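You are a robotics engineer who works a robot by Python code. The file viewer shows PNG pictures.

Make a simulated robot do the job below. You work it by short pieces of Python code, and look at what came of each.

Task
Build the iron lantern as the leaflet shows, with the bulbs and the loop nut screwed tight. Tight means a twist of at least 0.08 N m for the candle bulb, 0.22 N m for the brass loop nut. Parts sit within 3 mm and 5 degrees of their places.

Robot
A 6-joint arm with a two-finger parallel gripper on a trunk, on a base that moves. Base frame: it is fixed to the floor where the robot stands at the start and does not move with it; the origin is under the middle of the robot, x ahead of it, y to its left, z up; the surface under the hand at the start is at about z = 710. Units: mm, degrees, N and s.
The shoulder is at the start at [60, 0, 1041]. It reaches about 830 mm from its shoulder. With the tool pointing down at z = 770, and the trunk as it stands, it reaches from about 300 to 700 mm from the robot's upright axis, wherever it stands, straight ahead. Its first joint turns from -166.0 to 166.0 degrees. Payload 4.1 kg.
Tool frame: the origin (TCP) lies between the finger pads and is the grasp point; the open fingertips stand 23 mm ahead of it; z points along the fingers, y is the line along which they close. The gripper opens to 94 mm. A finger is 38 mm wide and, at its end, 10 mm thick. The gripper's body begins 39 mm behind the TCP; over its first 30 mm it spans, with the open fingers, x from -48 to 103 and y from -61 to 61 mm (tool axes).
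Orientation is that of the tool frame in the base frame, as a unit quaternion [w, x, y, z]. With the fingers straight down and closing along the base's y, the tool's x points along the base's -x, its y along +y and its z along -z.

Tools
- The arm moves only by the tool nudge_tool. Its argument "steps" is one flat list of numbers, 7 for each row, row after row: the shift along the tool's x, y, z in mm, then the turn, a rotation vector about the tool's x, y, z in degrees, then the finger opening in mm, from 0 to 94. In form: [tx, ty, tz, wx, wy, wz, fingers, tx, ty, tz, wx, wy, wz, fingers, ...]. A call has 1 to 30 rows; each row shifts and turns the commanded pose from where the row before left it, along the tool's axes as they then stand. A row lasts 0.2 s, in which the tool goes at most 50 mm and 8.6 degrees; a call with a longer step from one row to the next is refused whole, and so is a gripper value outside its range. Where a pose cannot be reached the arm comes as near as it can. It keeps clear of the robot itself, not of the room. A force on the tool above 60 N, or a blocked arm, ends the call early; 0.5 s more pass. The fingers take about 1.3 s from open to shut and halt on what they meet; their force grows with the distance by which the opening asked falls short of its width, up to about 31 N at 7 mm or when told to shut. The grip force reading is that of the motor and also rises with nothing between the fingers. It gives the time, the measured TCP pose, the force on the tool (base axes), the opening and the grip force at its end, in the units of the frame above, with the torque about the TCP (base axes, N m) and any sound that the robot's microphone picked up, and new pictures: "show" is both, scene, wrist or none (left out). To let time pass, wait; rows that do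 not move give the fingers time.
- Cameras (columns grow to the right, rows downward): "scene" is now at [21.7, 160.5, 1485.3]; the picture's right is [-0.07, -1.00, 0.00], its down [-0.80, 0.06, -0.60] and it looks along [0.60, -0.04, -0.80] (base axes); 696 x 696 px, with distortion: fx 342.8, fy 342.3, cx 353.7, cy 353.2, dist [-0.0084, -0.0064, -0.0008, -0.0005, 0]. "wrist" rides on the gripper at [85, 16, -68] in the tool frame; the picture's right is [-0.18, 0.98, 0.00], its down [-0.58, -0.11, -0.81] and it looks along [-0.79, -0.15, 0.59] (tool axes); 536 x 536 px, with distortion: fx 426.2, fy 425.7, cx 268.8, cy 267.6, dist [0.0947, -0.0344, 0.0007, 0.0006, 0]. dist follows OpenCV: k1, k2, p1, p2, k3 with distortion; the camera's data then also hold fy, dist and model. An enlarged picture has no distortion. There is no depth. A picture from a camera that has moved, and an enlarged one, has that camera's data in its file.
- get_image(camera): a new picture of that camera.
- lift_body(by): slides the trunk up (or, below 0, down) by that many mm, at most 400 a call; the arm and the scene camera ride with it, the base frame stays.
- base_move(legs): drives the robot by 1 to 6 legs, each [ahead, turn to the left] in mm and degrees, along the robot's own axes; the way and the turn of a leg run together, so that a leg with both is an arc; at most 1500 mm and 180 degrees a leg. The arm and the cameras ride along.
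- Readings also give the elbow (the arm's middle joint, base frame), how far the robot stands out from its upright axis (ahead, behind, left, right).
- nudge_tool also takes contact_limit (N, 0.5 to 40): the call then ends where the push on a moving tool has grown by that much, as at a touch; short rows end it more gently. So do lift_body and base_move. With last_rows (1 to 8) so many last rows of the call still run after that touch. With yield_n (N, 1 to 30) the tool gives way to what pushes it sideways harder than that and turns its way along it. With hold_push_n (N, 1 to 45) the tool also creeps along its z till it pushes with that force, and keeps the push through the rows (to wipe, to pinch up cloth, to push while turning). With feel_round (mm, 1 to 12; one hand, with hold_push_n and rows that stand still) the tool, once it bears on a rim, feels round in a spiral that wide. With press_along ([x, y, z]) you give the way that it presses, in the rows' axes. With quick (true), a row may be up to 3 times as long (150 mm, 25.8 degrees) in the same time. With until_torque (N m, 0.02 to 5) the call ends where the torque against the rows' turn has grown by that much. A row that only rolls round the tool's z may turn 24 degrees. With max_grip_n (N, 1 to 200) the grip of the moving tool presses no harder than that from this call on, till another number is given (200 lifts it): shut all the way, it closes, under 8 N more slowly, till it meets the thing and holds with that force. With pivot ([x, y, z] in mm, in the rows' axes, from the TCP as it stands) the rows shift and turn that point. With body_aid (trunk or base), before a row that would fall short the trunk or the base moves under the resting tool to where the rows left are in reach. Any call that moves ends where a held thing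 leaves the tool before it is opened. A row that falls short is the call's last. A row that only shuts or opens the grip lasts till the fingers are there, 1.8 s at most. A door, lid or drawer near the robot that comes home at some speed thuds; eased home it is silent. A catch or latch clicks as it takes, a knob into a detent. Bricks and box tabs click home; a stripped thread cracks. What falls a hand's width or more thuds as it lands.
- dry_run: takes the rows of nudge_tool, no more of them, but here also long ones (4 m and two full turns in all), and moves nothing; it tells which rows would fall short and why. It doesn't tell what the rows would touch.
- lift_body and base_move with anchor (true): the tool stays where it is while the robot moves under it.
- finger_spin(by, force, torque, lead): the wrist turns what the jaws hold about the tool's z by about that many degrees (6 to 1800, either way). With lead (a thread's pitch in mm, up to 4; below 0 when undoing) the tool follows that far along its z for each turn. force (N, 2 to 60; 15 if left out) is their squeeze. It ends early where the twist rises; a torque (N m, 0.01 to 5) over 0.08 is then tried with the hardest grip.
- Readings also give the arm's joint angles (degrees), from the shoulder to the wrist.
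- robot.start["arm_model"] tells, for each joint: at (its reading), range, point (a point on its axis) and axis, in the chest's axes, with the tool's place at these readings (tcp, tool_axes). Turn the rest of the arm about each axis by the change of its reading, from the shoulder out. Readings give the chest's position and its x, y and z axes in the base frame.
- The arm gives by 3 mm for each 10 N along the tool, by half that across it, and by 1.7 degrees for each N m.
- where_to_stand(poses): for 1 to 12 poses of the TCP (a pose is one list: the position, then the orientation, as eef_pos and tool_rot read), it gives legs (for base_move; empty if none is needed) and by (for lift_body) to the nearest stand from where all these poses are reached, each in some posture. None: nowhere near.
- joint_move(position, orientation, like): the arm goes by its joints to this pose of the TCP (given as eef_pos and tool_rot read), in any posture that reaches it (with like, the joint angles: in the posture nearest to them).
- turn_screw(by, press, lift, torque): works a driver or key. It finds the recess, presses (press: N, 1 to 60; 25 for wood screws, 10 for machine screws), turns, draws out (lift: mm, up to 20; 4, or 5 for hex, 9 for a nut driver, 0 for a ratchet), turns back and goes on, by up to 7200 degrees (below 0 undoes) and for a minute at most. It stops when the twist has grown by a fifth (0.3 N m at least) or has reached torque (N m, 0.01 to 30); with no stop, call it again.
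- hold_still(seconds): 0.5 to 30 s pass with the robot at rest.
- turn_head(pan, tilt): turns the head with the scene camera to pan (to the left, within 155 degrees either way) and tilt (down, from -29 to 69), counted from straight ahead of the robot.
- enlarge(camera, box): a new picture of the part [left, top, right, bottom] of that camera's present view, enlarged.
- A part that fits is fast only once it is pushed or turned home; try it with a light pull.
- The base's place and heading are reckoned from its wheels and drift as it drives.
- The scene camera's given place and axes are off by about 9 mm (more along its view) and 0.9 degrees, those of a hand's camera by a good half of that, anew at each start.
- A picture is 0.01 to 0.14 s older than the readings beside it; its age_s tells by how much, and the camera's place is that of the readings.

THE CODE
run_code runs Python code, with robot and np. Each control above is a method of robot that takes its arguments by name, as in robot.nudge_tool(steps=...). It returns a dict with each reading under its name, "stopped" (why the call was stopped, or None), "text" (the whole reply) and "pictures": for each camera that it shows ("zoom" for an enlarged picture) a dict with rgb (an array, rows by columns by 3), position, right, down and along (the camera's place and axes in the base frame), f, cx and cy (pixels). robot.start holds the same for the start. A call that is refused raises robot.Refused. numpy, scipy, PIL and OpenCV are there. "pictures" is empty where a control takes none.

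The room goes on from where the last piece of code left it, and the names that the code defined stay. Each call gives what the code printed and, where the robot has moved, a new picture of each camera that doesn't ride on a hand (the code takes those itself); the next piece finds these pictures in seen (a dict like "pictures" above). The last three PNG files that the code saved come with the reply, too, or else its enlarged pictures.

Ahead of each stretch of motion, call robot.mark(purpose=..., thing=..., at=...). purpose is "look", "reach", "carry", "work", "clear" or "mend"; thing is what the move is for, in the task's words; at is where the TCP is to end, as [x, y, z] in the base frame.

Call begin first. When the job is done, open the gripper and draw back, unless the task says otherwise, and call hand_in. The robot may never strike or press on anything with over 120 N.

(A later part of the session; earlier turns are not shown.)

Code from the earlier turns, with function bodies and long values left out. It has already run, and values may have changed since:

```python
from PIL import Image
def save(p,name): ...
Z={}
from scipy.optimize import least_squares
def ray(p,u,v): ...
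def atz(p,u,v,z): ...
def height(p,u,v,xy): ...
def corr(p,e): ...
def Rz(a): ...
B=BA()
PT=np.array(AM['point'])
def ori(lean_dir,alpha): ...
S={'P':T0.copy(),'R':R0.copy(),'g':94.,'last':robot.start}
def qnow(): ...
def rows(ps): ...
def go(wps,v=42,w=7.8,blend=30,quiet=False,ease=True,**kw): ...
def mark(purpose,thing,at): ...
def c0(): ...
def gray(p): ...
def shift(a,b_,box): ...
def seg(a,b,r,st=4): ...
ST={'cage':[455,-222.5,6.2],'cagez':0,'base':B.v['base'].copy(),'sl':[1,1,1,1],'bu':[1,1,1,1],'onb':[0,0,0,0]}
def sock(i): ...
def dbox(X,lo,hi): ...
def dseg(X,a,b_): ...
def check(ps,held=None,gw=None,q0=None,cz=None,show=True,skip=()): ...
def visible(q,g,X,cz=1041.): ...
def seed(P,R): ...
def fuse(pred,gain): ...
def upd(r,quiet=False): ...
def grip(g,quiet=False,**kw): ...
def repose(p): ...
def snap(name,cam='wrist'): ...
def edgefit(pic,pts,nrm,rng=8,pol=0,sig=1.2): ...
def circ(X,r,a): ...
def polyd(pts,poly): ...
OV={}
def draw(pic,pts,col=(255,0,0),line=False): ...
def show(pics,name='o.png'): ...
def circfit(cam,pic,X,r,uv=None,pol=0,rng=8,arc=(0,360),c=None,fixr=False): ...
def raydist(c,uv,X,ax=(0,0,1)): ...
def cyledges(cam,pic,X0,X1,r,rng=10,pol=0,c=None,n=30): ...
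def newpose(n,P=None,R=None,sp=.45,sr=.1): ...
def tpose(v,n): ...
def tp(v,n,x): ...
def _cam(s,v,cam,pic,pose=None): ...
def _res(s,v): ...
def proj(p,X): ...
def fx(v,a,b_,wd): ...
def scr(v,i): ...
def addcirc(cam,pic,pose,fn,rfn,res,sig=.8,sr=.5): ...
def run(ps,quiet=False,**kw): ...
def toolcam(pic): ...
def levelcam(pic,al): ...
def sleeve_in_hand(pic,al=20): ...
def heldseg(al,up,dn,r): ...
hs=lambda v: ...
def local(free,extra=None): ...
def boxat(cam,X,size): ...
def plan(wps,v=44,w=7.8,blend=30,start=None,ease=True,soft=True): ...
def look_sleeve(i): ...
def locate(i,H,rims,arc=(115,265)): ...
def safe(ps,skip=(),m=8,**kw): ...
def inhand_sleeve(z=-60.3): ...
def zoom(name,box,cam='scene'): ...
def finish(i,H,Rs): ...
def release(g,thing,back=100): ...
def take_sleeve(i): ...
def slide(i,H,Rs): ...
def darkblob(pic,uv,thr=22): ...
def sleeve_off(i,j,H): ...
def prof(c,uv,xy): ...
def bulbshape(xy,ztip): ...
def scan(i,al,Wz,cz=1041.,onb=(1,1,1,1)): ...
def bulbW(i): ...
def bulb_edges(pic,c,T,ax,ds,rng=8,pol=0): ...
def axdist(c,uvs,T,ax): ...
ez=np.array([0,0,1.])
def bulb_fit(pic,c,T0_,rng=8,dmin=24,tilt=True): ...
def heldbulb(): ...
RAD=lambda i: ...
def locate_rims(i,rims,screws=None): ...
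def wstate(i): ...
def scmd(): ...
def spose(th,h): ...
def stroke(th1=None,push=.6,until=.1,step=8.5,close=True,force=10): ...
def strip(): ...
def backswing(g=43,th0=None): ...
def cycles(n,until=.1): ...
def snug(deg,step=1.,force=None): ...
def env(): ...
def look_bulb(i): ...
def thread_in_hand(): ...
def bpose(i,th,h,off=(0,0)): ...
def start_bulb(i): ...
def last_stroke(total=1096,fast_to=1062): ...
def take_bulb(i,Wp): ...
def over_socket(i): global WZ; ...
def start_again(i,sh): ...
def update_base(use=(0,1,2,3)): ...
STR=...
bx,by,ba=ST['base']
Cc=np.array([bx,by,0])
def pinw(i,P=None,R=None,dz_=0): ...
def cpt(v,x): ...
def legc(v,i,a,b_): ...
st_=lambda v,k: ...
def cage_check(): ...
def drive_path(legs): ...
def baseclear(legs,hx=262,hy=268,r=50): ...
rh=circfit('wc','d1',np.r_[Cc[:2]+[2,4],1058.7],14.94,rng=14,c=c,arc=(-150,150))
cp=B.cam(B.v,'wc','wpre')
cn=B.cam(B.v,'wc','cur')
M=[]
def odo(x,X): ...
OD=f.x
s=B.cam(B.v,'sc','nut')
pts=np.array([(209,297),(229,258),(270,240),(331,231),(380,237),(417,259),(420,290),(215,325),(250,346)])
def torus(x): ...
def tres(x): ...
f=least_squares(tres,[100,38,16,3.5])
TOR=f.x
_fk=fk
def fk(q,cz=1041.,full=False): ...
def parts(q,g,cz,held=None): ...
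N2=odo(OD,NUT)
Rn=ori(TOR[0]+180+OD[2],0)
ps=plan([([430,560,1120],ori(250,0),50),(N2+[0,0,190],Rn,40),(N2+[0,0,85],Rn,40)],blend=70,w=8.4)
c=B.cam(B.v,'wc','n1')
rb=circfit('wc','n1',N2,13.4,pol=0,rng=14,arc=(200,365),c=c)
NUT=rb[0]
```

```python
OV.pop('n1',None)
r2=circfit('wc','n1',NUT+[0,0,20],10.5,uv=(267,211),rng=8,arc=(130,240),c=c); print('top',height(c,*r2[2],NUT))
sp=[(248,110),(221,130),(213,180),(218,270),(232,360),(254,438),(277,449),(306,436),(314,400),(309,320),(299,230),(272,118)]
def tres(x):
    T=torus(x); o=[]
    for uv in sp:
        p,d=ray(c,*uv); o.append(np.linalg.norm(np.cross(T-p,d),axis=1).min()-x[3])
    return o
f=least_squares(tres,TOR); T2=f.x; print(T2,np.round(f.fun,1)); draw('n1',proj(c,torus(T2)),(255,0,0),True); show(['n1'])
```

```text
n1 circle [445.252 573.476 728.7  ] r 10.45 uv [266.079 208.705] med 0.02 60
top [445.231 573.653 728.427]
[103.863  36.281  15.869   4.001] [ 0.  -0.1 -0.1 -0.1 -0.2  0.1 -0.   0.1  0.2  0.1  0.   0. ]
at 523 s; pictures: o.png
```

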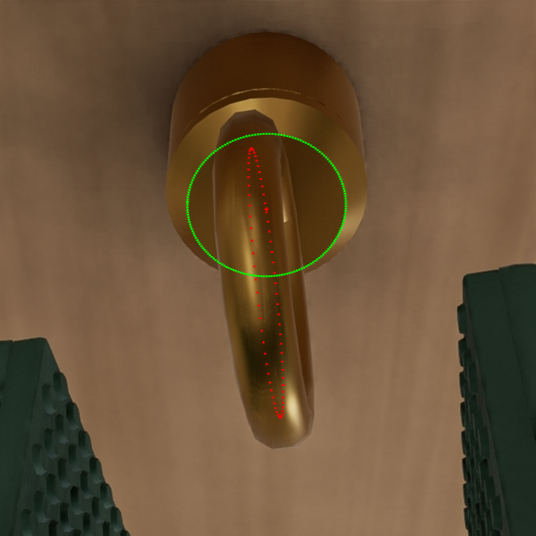

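```python
Rn=ori(T2[0]+180,0)
go([(NUT+[0,0,47],Rn,22)],v=16)
def nut_in_hand(name,z=-47):
    zoom(name,[205,70,345,210],'wrist'); c=levelcam(name,0); rb=circfit('wc',name,[0,0,z],13.48,pol=0,rng=12,arc=(-85,65),c=c)
    X=c['position']+(rb[0]-c['position'])*13.48/rb[1]; print('nut foot',X); return rb[0],X
Xa,Xb=nut_in_hand('n2',NUT[2]-S['P'][2]); snap('cur'); show(['cur','n2']); print(ori(0,0)@S['R'].T@(NUT-S['P']))
```

```text
t 524.1 P [445.2, 572.4, 756.6] F [-0.7, 0.8, -0.4] T [0.01, 0.01, 0.04] w 23.6 gf 0.0 q [ 29.  57.  87.   0.  37. -63.] cz 1040.7 []
   at [445.152 572.878 757.116] meas err [-0.099 -0.912  1.666] [0.209 0.248 0.103]
n2 circle [ -0.823  -0.413 -48.416] r 13.49 uv [285.087 276.006] med 0.27 60
nut foot [ -0.74   -0.424 -48.308]
[ -0.543   0.406 -48.417]
at 524 s; pictures: scene, o.png
```

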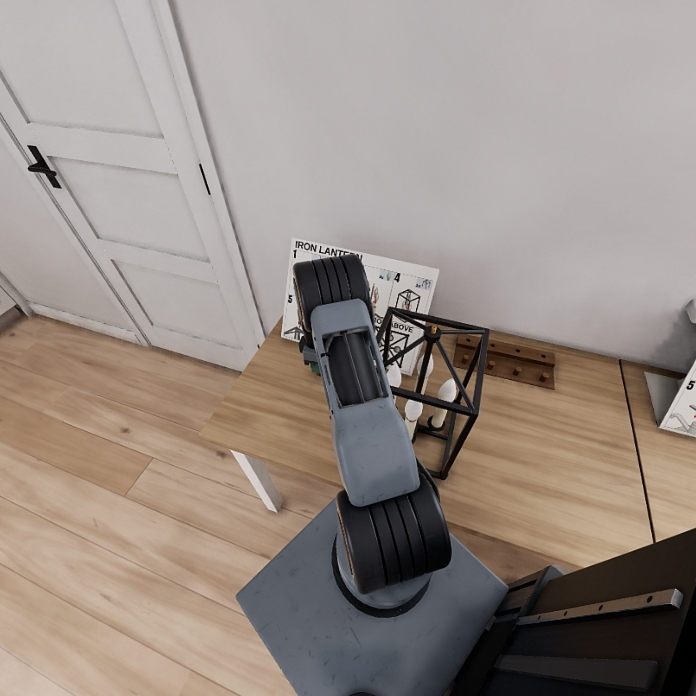

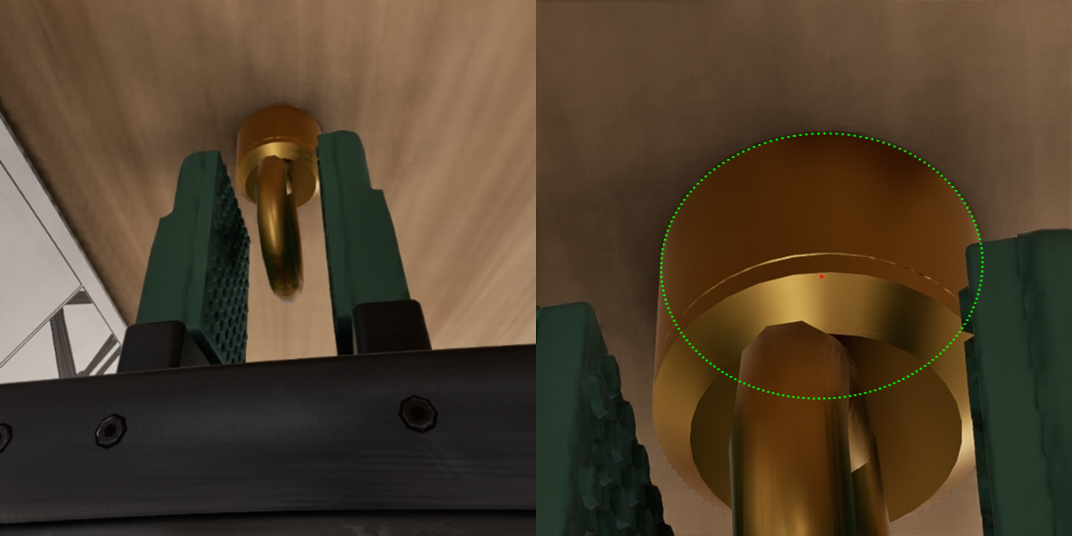

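```python
Pq=S['P']+S['R']@ori(0,0).T@np.array([-.78,-.42,-1.3])
run([(S['P'],S['R'],S['g']),(Pq,Rn,18),(Pq,Rn,0)],max_grip_n=20)
Xa,Xb=nut_in_hand('n3',NUT[2]-S['P'][2])
c=B.cam(B.v,'wc','d1'); rt=circfit('wc','d1',[384.5,285.5,1071.3],3,uv=(274,390),rng=4,c=c); STEM=rt[0].copy(); HUBO=rh[0][:2]-rt[0][:2]; print(STEM,HUBO)
LN=ST['base'][2]+270+1; Rs=ori(LN,0)
ps=plan([(S['P']+[-10,-10,400],Rn,0),(np.r_[STEM[:2],1180],Rs,0),(STEM+[0,0,47+27],Rs,0)],blend=70)
safe(ps,gw=8,held=([0,0,0],[0,0,38],14),m=15); show(['n3','d1'])
```

```text
t 525.2 P [444.1, 574.6, 755.7] F [0.1, -0.6, 0.3] T [0.0, -0.05, -0.01] w 7.4 gf 26.3 q [ 29.  57.  87.  -0.  37. -63.] cz 1040.7 []
   at [444.324 573.819 755.32 ] meas err [-0.378  0.468 -0.833] [-0.182  0.117  0.091]
n3 circle [ -0.242  -0.051 -46.62 ] r 13.37 uv [280.034 284.759] med 0.46 60
nut foot [ -0.962   0.052 -47.547]
d1 circle [ 385.251  285.335 1071.3  ] r 3.00 uv [273.353 390.347] med 0.24 60
[ 385.251  285.335 1071.3  ] [-0.787  0.1  ]
rows 20 ikerr 0.0 limit margin 31 maxstep [6. 6. 7. 0. 6. 5.] qend [ 62.  -8. 110.   0.  78. -89.] minJ5 37 
    [((21, 20), ('stem', 'held')), ((27, 20), ('cage', 'held')), ((50, 20), ('stem', 'fing')), ((56, 20), ('cage', 'fing'))]
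at 525 s; pictures: scene, o.png
```

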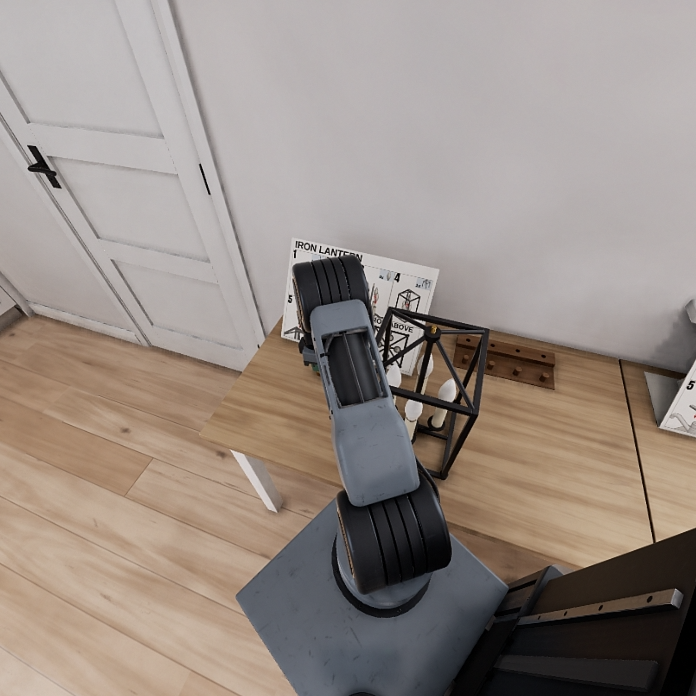

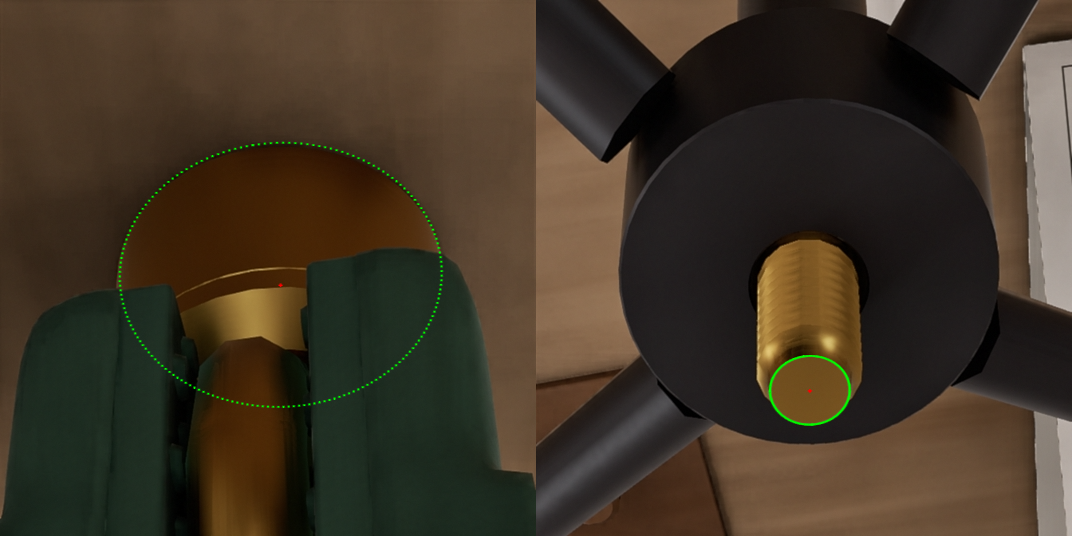

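```python
mark('carry','brass loop nut',STEM+[0,0,43]); run(ps)
Xa,Xb=nut_in_hand('n4',-46.9); snap('cur'); zoom('d2',[205,10,335,140],'wrist'); c=B.cam(B.v,'wc','d2'); print(proj(c,STEM))
rh2=circfit('wc','d2',np.r_[STEM[:2],1058.7],14.94,rng=14,c=c,arc=(-180,0)); show(['cur','d2','n4'])
```

```text
t 529.6 P [382.2, 285.0, 1144.4] F [-0.1, 0.2, -0.4] T [-0.03, 0.03, -0.01] w 7.4 gf 26.1 q [ 62.  -9. 111.   0.  78. -89.] cz 1040.7 []
   at [ 382.617  284.712 1144.55 ] meas err [-3.098 -0.732 -0.882] [ 0.087 -0.046 -0.307]
n4 circle [ -0.975   0.112 -46.9  ] r 13.58 uv [279.451 289.936] med 0.22 60
nut foot [ -0.313   0.017 -46.053]
[266.685 353.156]
d2 circle [ 385.12  284.69 1058.7 ] r 14.86 uv [267.619 265.431] med 0.18 60
at 530 s; pictures: scene, o.png
```

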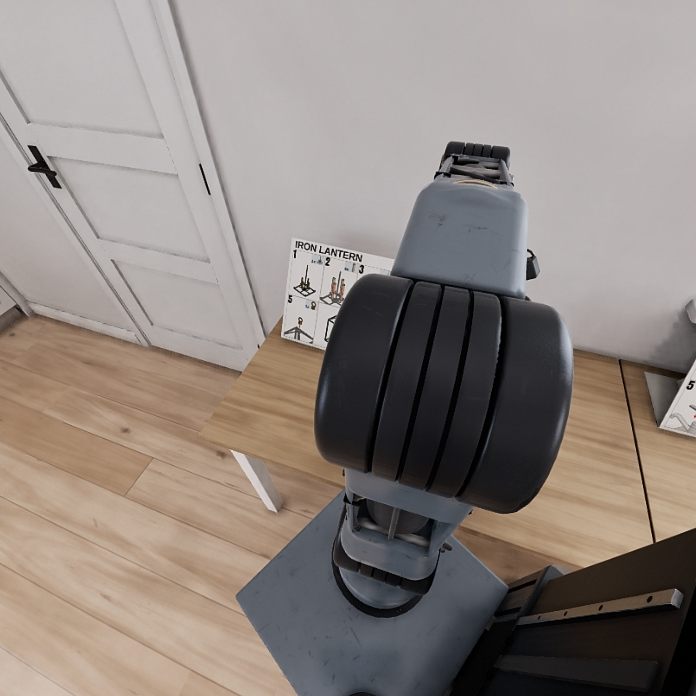

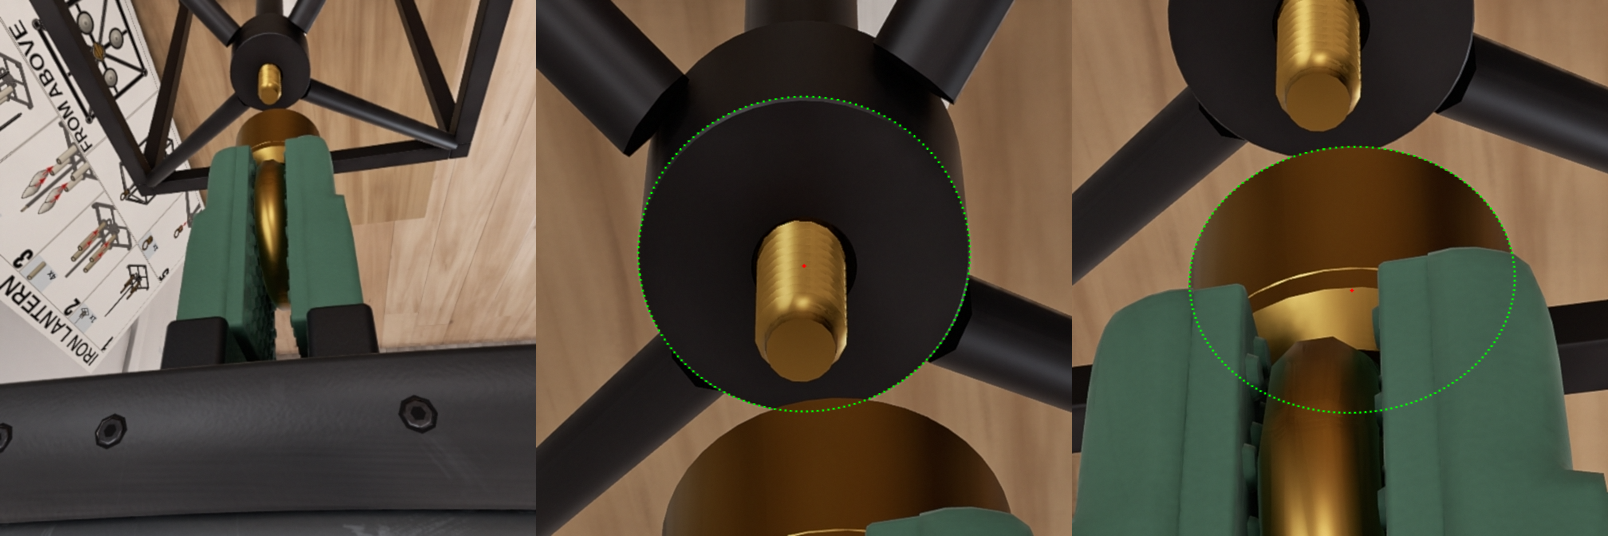

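```python
rt2=circfit('wc','d2',STEM,3,uv=(265,349),rng=4,c=c,fixr=True); print(rt2[0],rh2[0],rh[0],rt[0])
HN=ori(0,0).T@np.array([-.5,0,-46.5])
STEM=np.array([rt2[0][0],(rt2[0][1]+rt[0][1])/2,1071.3]); HUBO=rh2[0][:2]-rt2[0][:2]; print(STEM,HUBO)
go([(STEM+[0,0,3]-Rs@HN,Rs,0)],v=10)
def hub_check(name='d3',arc=(-165,-15)):
    zoom(name,[205,40,345,180],'wrist'); c=B.cam(B.v,'wc',name); ln=np.degrees(np.arctan2(S['R'][1,0],S['R'][0,0]))
    r_=circfit('wc',name,np.r_[STEM[:2]+HUBO,1058.7],14.86,rng=10,c=c,arc=(ln-80,ln+65),fixr=True); e=r_[0][:2]-HUBO-STEM[:2]
    print('hand off by',-e,'nut foot vs stem',S['P']-np.r_[e,0]+S['R']@HN-STEM); snap('cur'); show(['cur',name]); return e
e=hub_check()
```

```text
d2 circle [ 385.407  285.054 1071.3  ] r 3.00 uv [264.702 350.287] med 0.45 60
[ 385.407  285.054 1071.3  ] [ 385.12  284.69 1058.7 ] [ 384.464  285.435 1058.7  ] [ 385.251  285.335 1071.3  ]
[ 385.407  285.195 1071.3  ] [-0.287 -0.365]
t 530.9 P [385.8, 286.6, 1119.7] F [0.8, -0.9, -0.4] T [-0.01, 0.0, -0.02] w 7.4 gf 26.1 q [ 62.  -8. 114.   0.  74. -89.] cz 1040.7 []
   at [ 385.885  285.555 1120.617] meas err [ 0.693  1.428 -0.305] [ 0.145 -0.137 -0.239]
d3 circle [ 384.113  285.25  1058.7  ] r 14.86 uv [297.741 278.886] med 0.78 60
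hand off by [ 1.007 -0.42 ] nut foot vs stem [1.491 0.507 2.818]
at 531 s; pictures: scene, o.png
```

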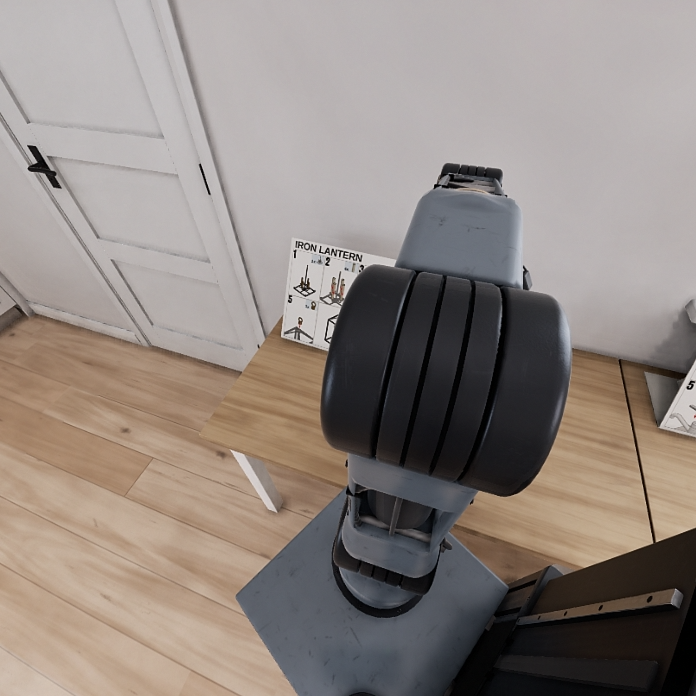

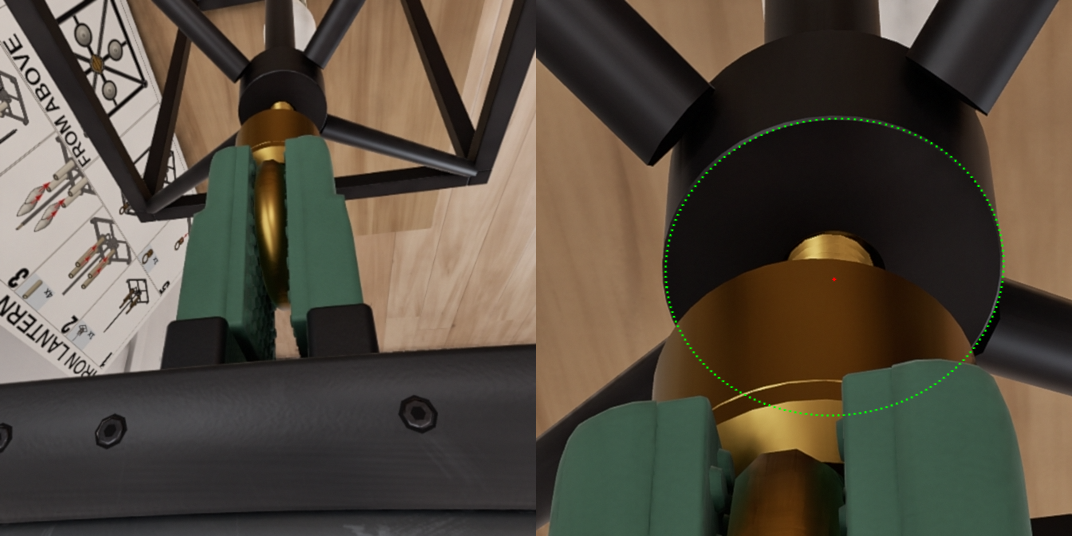

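```python
S['P']=S['P']-np.r_[e,0]+[0,.2,0]
def npose(ln,h,off=(0,0)): R=ori(ln,0); return STEM+[off[0],off[1],h]-R@HN,R
r=run([(S['P'],S['R'],0)]+[(*npose(LN,h),0) for h in (2.3,1.2,0,-1.2,-2.4,-3.6,-4.8,-6,-7.2,-8.4,-9.6,-10.8,-12)],contact_limit=4)
e=hub_check()
```

```text
t 533.7 P [385.5, 284.9, 1109.2] F [0.3, 0.9, -3.2] T [0.04, -0.07, -0.02] w 7.4 gf 18.2 q [ 62.  -7. 115.   0.  72. -89.] cz 1040.6 ["stopped in row 12: the force on the tool changed by as much as was asked; the commanded pose now lies on the row's line, as far along as the tool got"]
   at [ 384.865  284.784 1109.657] meas err [-0.604  0.085  3.857] [0.086 0.022 0.28 ]
d3 circle [ 384.547  285.089 1058.7  ] r 14.86 uv [281.997 363.848] med 0.21 60
hand off by [ 0.573 -0.258] nut foot vs stem [-0.051 -0.104 -8.142]
at 534 s; pictures: scene, o.png
```

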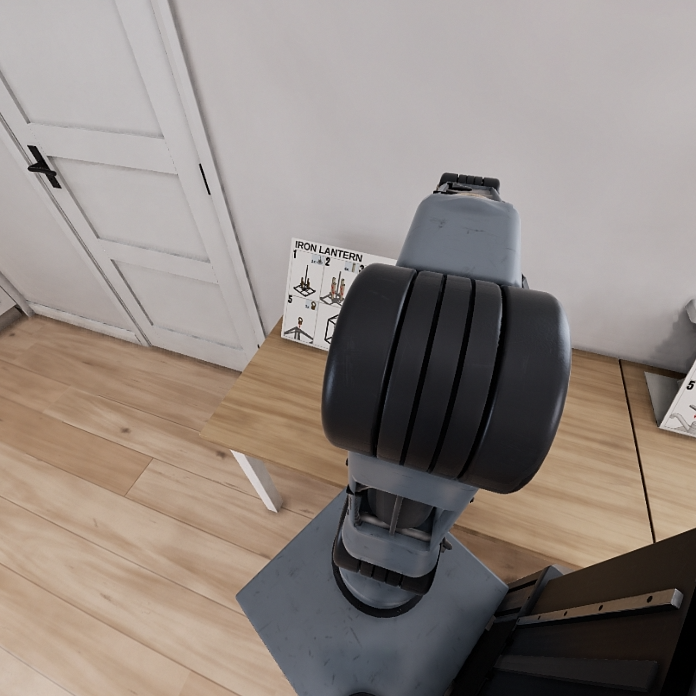

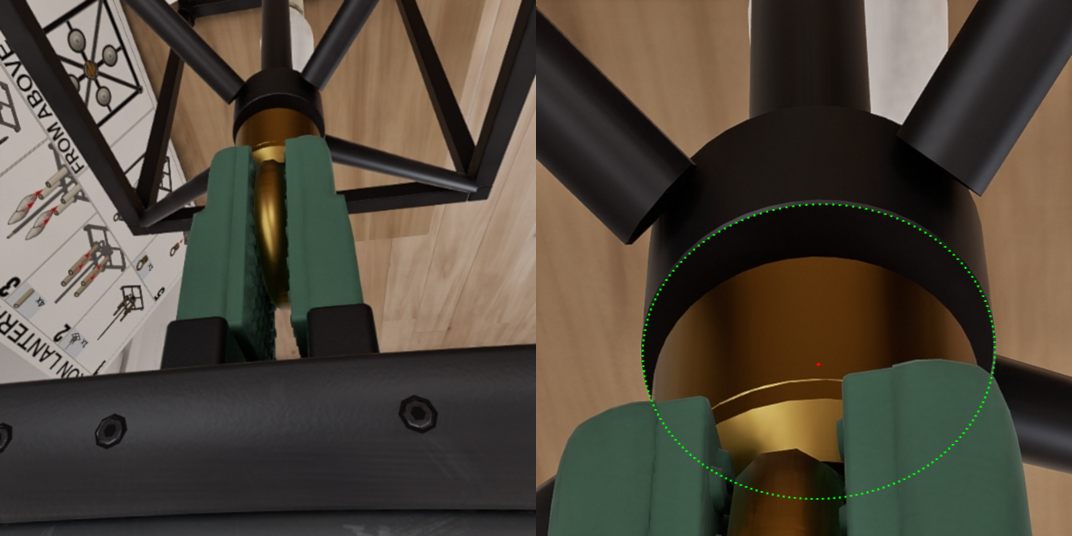

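```python
NS={'ln':LN,'h':-8.14,'off':np.zeros(2),'turned':0}; NS['cmd']=npose(LN,-8.14)
def nstate():
    r=S['last']; ln=np.degrees(np.arctan2(S['R'][1,0],S['R'][0,0]))%360; X=S['P']+S['R']@HN-STEM
    print('  t',r['t'],'foot',X,'lean %.1f'%ln,'F',r['wrist_force'],'T',r['ft_torque'],'w',r['grip_width'],r['gripper_force'],'J6',qnow()[5],'turned',round(NS['turned'],1)); return X,ln
def nstrip():
    zoom('nz',[205,50,345,190],'wrist'); STR.append(Z['nz']['rgb'][60:400,70:500]); Image.fromarray(np.hstack(STR[-4:])).save('o.png')
def nturn(deg,push=0,step=20,**kw):
    n=int(np.ceil(deg/step-1e-6)); l0=NS['ln']; h0=NS['h']
    ps=[(*NS['cmd'],0)]+[(*npose(l0-deg*t,h0-push-1.25*deg*t/360,NS['off']),0) for t in np.arange(1,n+1)/n]
    r=run(ps,quiet=True,**kw); S['P'],S['R']=S['meas']
    if r['stopped']: deg=(l0-np.degrees(np.arctan2(S['R'][1,0],S['R'][0,0]))+20)%360-20
    NS.update(ln=l0-deg,h=h0-push-1.25*deg/360,turned=NS['turned']+deg); NS['cmd']=npose(NS['ln'],NS['h'],NS['off']); nstate(); nstrip(); return r
mark('work','brass loop nut',STEM+[0,0,34])
STR=[]; nstrip()
try: r=nturn(250,push=1.3,until_torque=.15)
except robot.Refused as ex: print('refused',ex)
```

```text
t 536.9 foot [-1.123  0.176 -8.832] lean 27.4 F [3.2, 1.4, 4.9] T [-0.01, 0.12, 0.02] w 7.4 18.1 J6 161.0 turned 250
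at 537 s; pictures: scene, o.png
```

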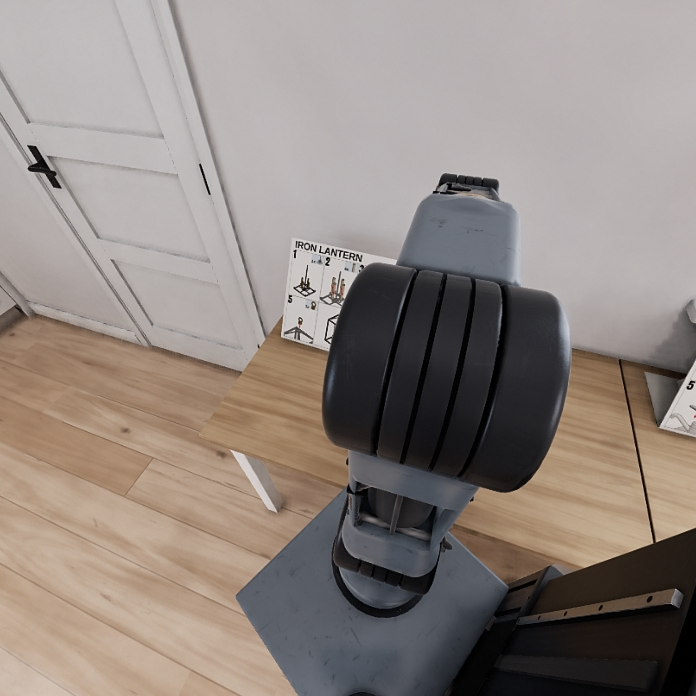

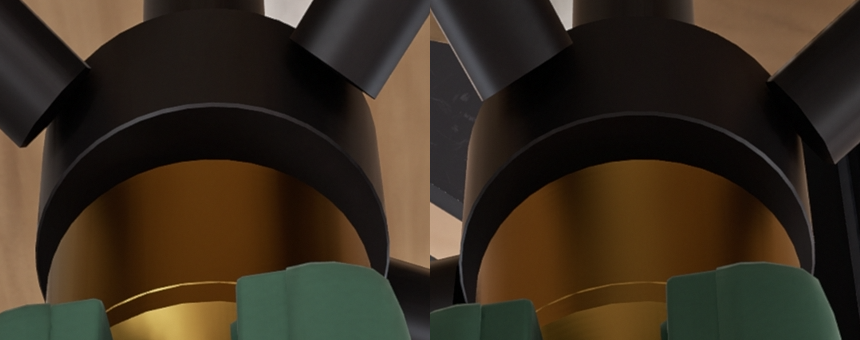

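```python
HN=np.array([0,0,46.5]); NS['off']=np.array([.5,.2])
def nback(force=12):
    F=np.array(S['last']['wrist_force']); l0=NS['ln']; h=NS['h']+np.clip(F[2]*.25,-1,1)
    ps=[(*NS['cmd'],0),(*NS['cmd'],52)]+[(*npose(l0+180*t,h,NS['off']),52) for t in np.arange(1,9)/8]; ps.append((*ps[-1][:2],0))
    r=run(ps,quiet=True,max_grip_n=force); assert not r['stopped']; S['P'],S['R']=S['meas']; NS.update(ln=l0+180,h=h,cmd=ps[-1][:2]); nstate()
    F=np.array(S['last']['wrist_force']); NS['off']=NS['off']+np.clip(F[:2]*.08,-.5,.5)
try:
    for k in range(2):
        nback(); r=nturn(180,push=.3,until_torque=.15)
        if r['stopped']: break
        NS['off']=NS['off']+np.clip(np.array(r['wrist_force'][:2])*.08,-.5,.5)
except robot.Refused as ex: print('refused',ex)
```

```text
t 543.2 foot [-0.669  0.579 -9.95 ] lean 207.3 F [-0.8, 2.8, -0.7] T [0.07, 0.01, -0.07] w 7.4 25.2 J6 -19.2 turned 250
  t 545.6 foot [ -1.495   0.522 -10.701] lean 27.3 F [-0.2, -0.4, 0.5] T [0.01, -0.05, 0.02] w 7.4 25.6 J6 161.2 turned 430
  t 551.3 foot [ -1.774   0.039 -11.127] lean 207.6 F [0.6, -0.3, 0.6] T [-0.01, 0.02, -0.01] w 7.4 19.8 J6 -19.3 turned 430
  t 553.6 foot [ -0.751   0.436 -12.677] lean 27.4 F [0.2, -0.9, 0.5] T [-0.06, -0.05, 0.05] w 7.4 19.8 J6 160.9 turned 610
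at 554 s; pictures: scene, o.png
```

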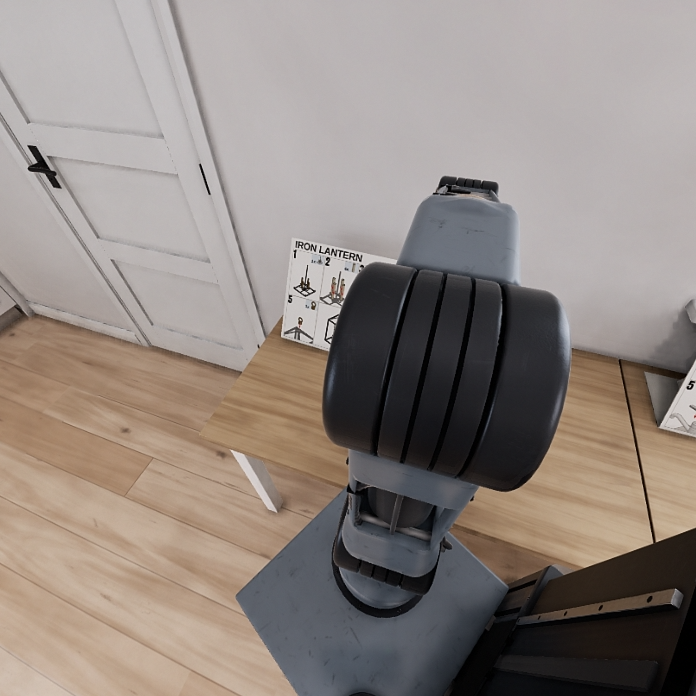

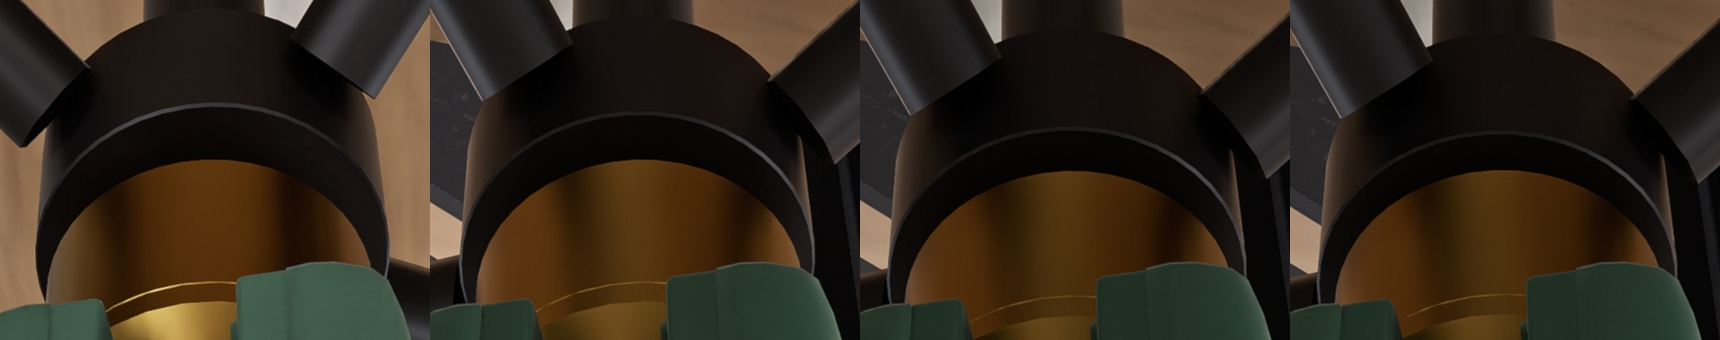

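```python
def nback(force=12,up=0):
    l0=NS['ln']; h=NS['h']+up
    ps=[(*NS['cmd'],0),(*NS['cmd'],52)]+[(*npose(l0+180*t,NS['h']+up*t,NS['off']),52) for t in np.arange(1,9)/8]; ps.append((*ps[-1][:2],0))
    r=run(ps,quiet=True,max_grip_n=force); assert not r['stopped']; S['P'],S['R']=S['meas']; NS.update(ln=l0+180,h=h,cmd=ps[-1][:2]); nstate()
    F=np.array(S['last']['wrist_force']); NS['off']=NS['off']+np.clip(F[:2]*.08,-.5,.5)
for k in range(3):
    nback(up=1.2 if k==0 else 0); r=nturn(180,until_torque=.15,step=18)
    if r['stopped']: break
    NS['off']=NS['off']+np.clip(np.array(r['wrist_force'][:2])*.08,-.5,.5)
zoom('gap',[235,70,325,160],'wrist'); save(Z['gap'],'z.png')
```

```text
t 559.1 foot [-1.109 -0.628 -9.66 ] lean 207.6 F [-0.6, -0.4, 0.5] T [0.12, 0.05, -0.05] w 7.4 25.2 J6 -19.3 turned 610
  t 561.5 foot [ -1.324  -0.437 -10.198] lean 27.2 F [0.5, 0.6, 2.9] T [-0.01, 0.04, 0.05] w 7.4 24.9 J6 161.2 turned 790
  t 567.5 foot [  0.116  -0.253 -11.517] lean 207.3 F [0.5, 0.9, -0.6] T [-0.01, 0.05, 0.03] w 7.4 21.7 J6 -19.0 turned 790
  t 570.0 foot [ -0.963  -0.678 -13.477] lean 27.0 F [-3.0, -1.5, 0.0] T [0.03, -0.03, 0.03] w 7.4 21.6 J6 161.3 turned 970
  t 575.7 foot [ -1.003  -0.011 -13.541] lean 207.6 F [-0.3, 0.0, 0.0] T [0.04, 0.1, 0.03] w 7.4 25.9 J6 -19.3 turned 970
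  t 578.2 foot [  0.002   0.041 -13.333] lean 27.2 F [-0.1, 0.5, -0.1] T [0.01, 0.03, 0.01] w 7.4 24.8 J6 161.2 turned 1150
at 578 s; pictures: scene, o.png, z.png
```

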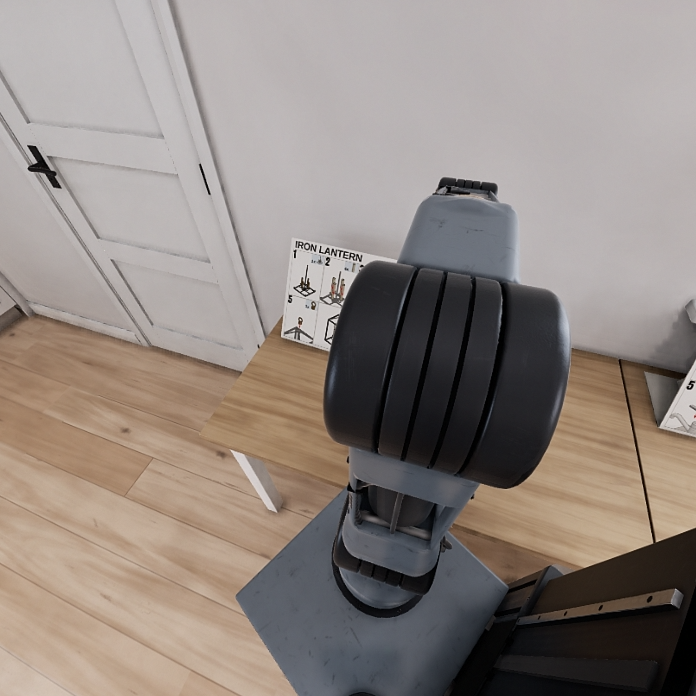

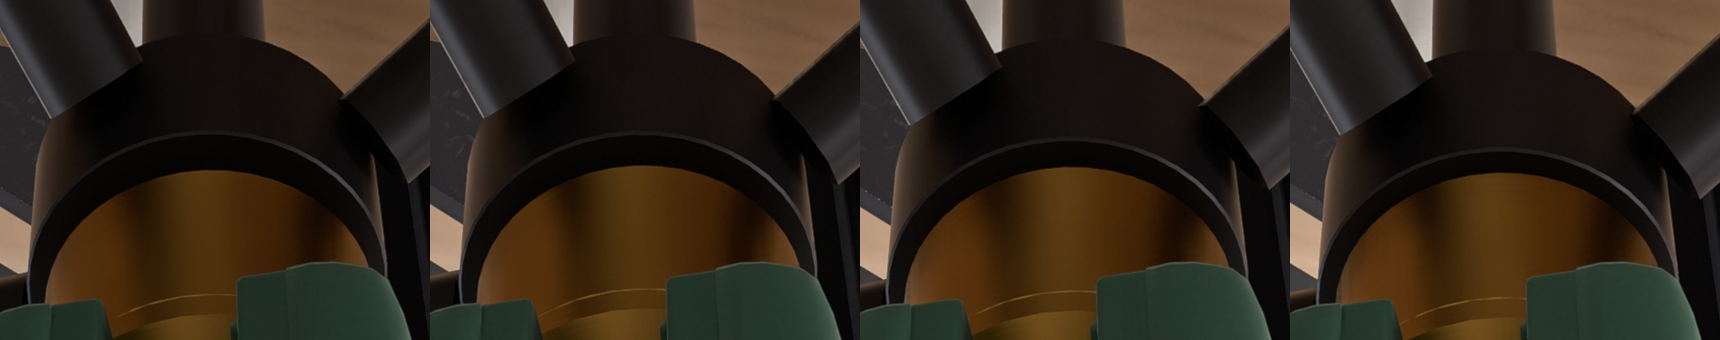

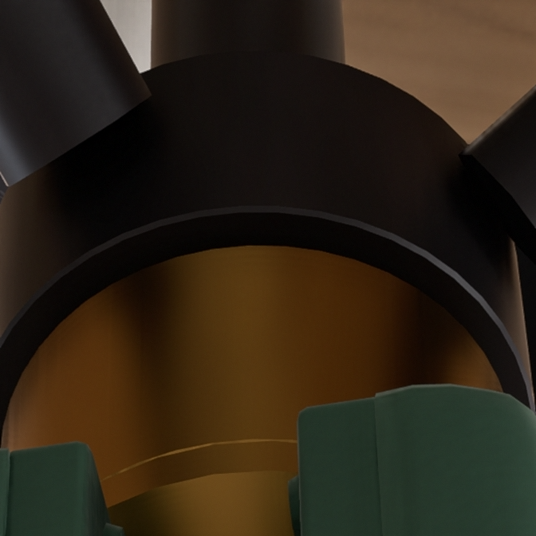

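```python
nback(up=.8); r=nturn(180,until_torque=.15,step=9)
if not r['stopped']:
    NS['off']=NS['off']+np.clip(np.array(r['wrist_force'][:2])*.08,-.5,.5)
    nback(); r=nturn(100,until_torque=.15,step=5)
```

```text
t 583.9 foot [  0.359   0.259 -13.115] lean 207.6 F [-1.2, 0.8, 0.5] T [0.07, 0.01, 0.04] w 7.4 22.9 J6 -19.2 turned 1150
  t 588.3 foot [ -1.898  -0.265 -12.449] lean 27.3 F [-2.9, -1.7, 0.2] T [-0.01, -0.02, 0.04] w 7.4 23.6 J6 161.1 turned 1330
  t 594.0 foot [ -1.033  -0.252 -12.536] lean 207.5 F [1.1, 0.1, 0.2] T [-0.06, -0.09, -0.02] w 7.4 19.9 J6 -19.2 turned 1330
  t 598.4 foot [ -0.845  -0.093 -12.397] lean 107.4 F [-0.2, -1.4, 0.6] T [0.01, 0.0, 0.03] w 7.4 19.4 J6 81.1 turned 1430
at 598 s; pictures: scene, o.png
```

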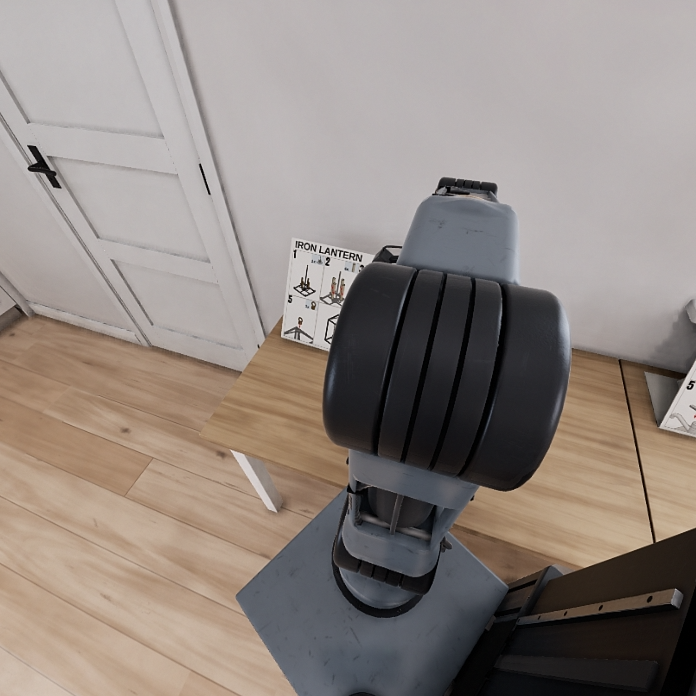

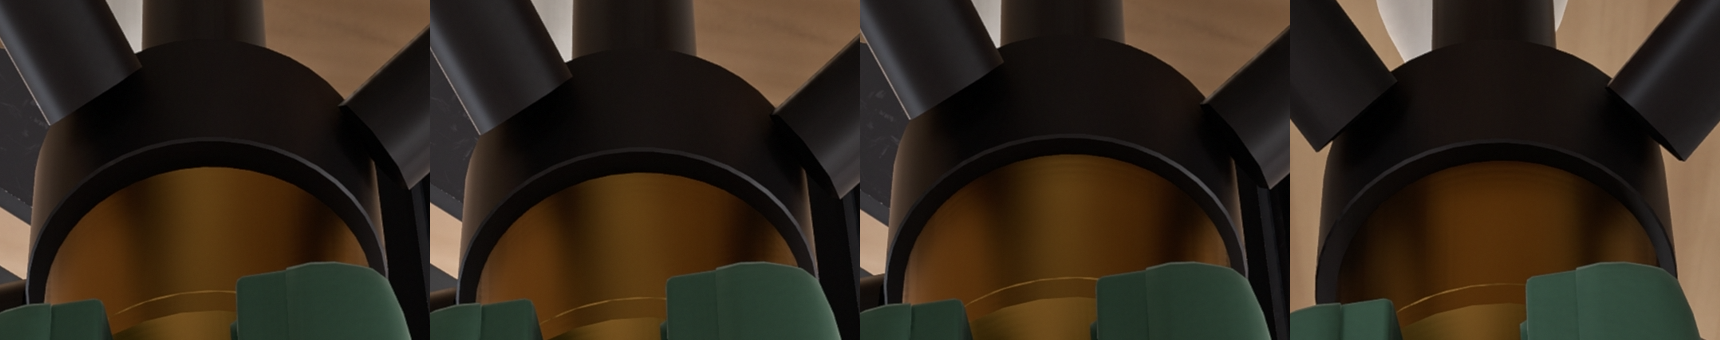

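```python
r=nturn(30,until_torque=.25,step=1)
```

```text
t 605.5 P [384.0, 285.5, 1105.5] F [1.0, 1.1, 0.7] T [0.0, 0.01, 0.06] w 7.4 gf 19.9 q [ 62.  -7. 116.  -0.  71. 103.] cz 1040.7 ['stopped in row 23: the torque grew by the amount asked; the commanded pose is now the measured one']
  t 605.5 foot [ -1.279  -0.207 -12.896] lean 86.0 F [1.0, 1.1, 0.7] T [0.0, 0.01, 0.06] w 7.4 19.9 J6 102.6 turned 1451.2
at 605 s; pictures: scene, o.png
```

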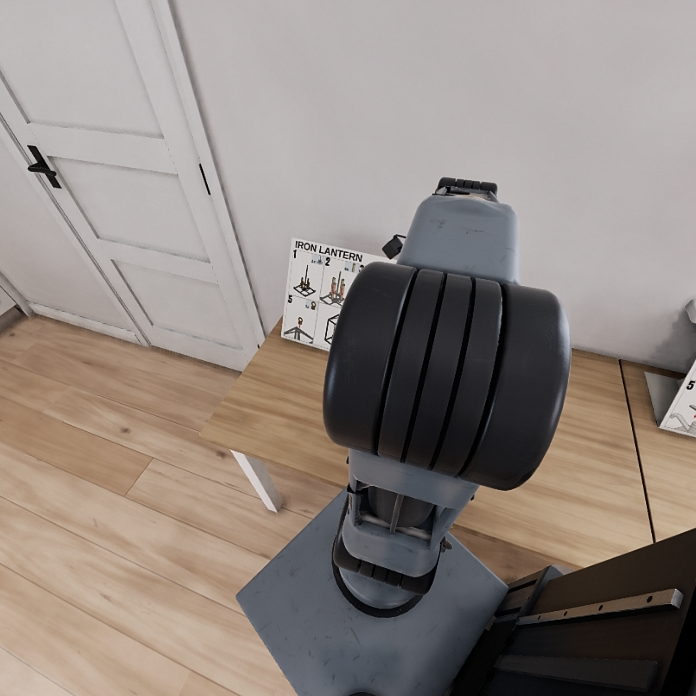

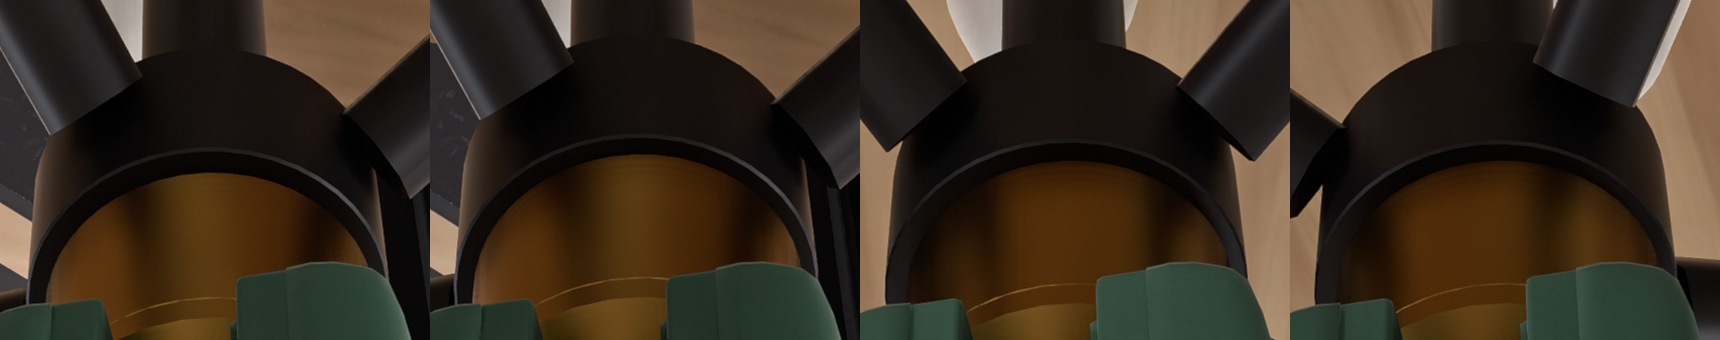

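```python
snap('t0'); r=nturn(2,step=.5); r=upd(robot.hold_still(seconds=.5))
```

```text
t 606.5 foot [ -1.189   0.362 -12.726] lean 84.5 F [0.0, 0.3, 0.6] T [-0.06, 0.01, 0.32] w 7.4 20.2 J6 104.0 turned 1453.2
t 607.0 P [384.0, 285.5, 1105.5] F [1.0, -0.3, -0.6] T [0.0, 0.01, 0.28] w 7.4 gf 19.2 q [ 62.  -7. 116.  -0.  71. 104.] cz 1040.7 ['mean force: [-0.04, -0.04, 0.14]']
at 607 s; pictures: scene, o.png
```

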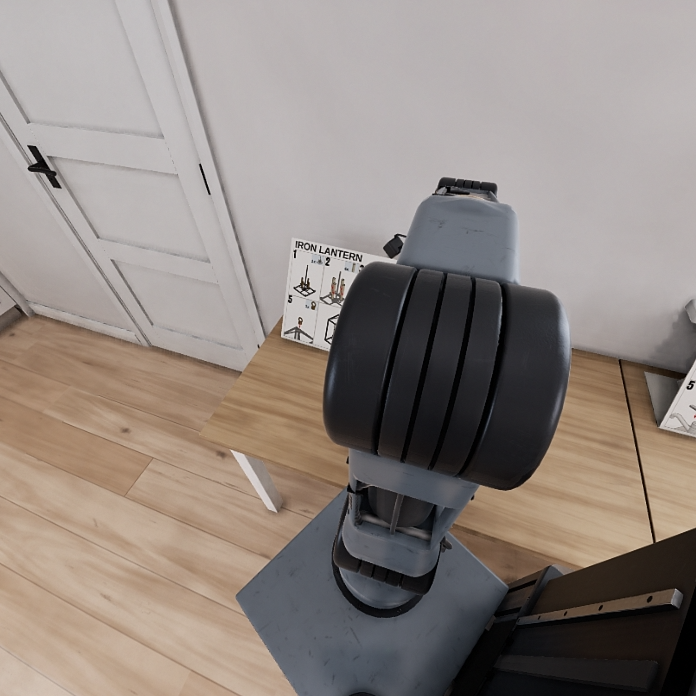

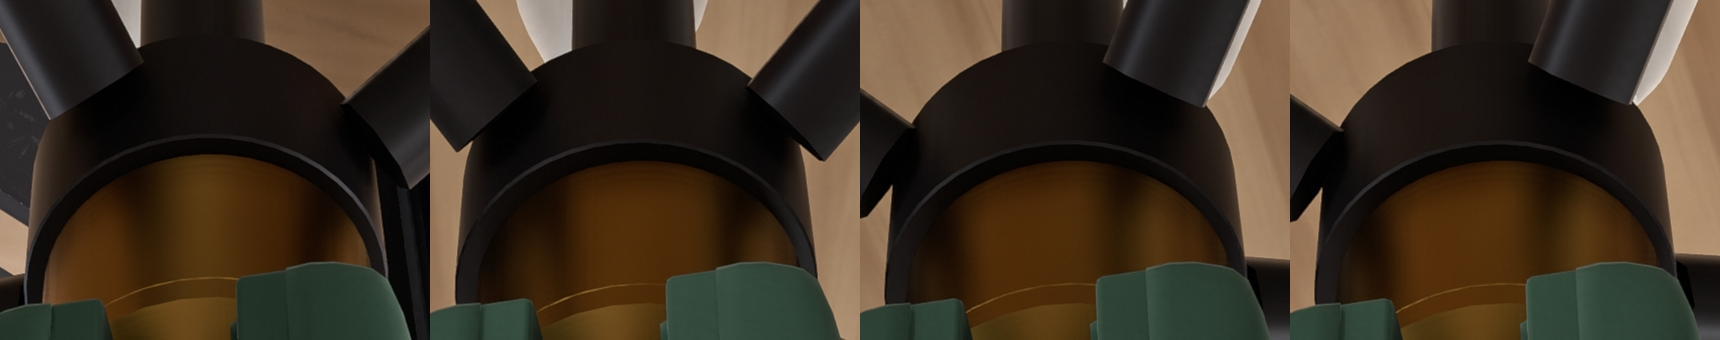

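```python
r=nturn(2,step=.5)
mark('clear','brass loop nut',[300,560,1200])
grip(60,quiet=True,max_grip_n=200); S['P'],S['R']=S['meas']
ps=plan([(S['P']+[0,0,85],S['R'],70),([260,560,1200],ori(150,0),94)],blend=30)
safe(ps,m=5); run(ps)
zoom('fin',[360,300,520,490]); zoom('fin2',[405,305,465,365]); zoom('fin3',[370,390,470,490])
```

```text
t 608.0 foot [ -1.282  -0.189 -12.198] lean 82.6 F [2.3, 1.0, -0.1] T [0.03, -0.01, 0.35] w 7.4 19.6 J6 105.9 turned 1455.2
rows 14 ikerr 0.0 limit margin 27 maxstep [6. 2. 5. 0. 5. 2.] qend [12.  1. 91.  0. 88. 88.] minJ5 72 
    [((28, 0), ('cage', 'fing')), ((28, 0), ('stem', 'fing')), ((72, 0), ('stem', 'body')), ((78, 0), ('cage', 'body'))]
t 612.4 P [259.5, 562.0, 1200.4] F [-0.7, 0.0, -0.2] T [-0.02, -0.01, 0.02] w 92.1 gf 0.0 q [12.  1. 91. -0. 88. 88.] cz 1040.7 []
   at [ 259.084  560.701 1200.068] meas err [-1.078  0.824  0.08 ] [-0.019 -0.121  0.259]
at 612 s; pictures: scene, o.png
```

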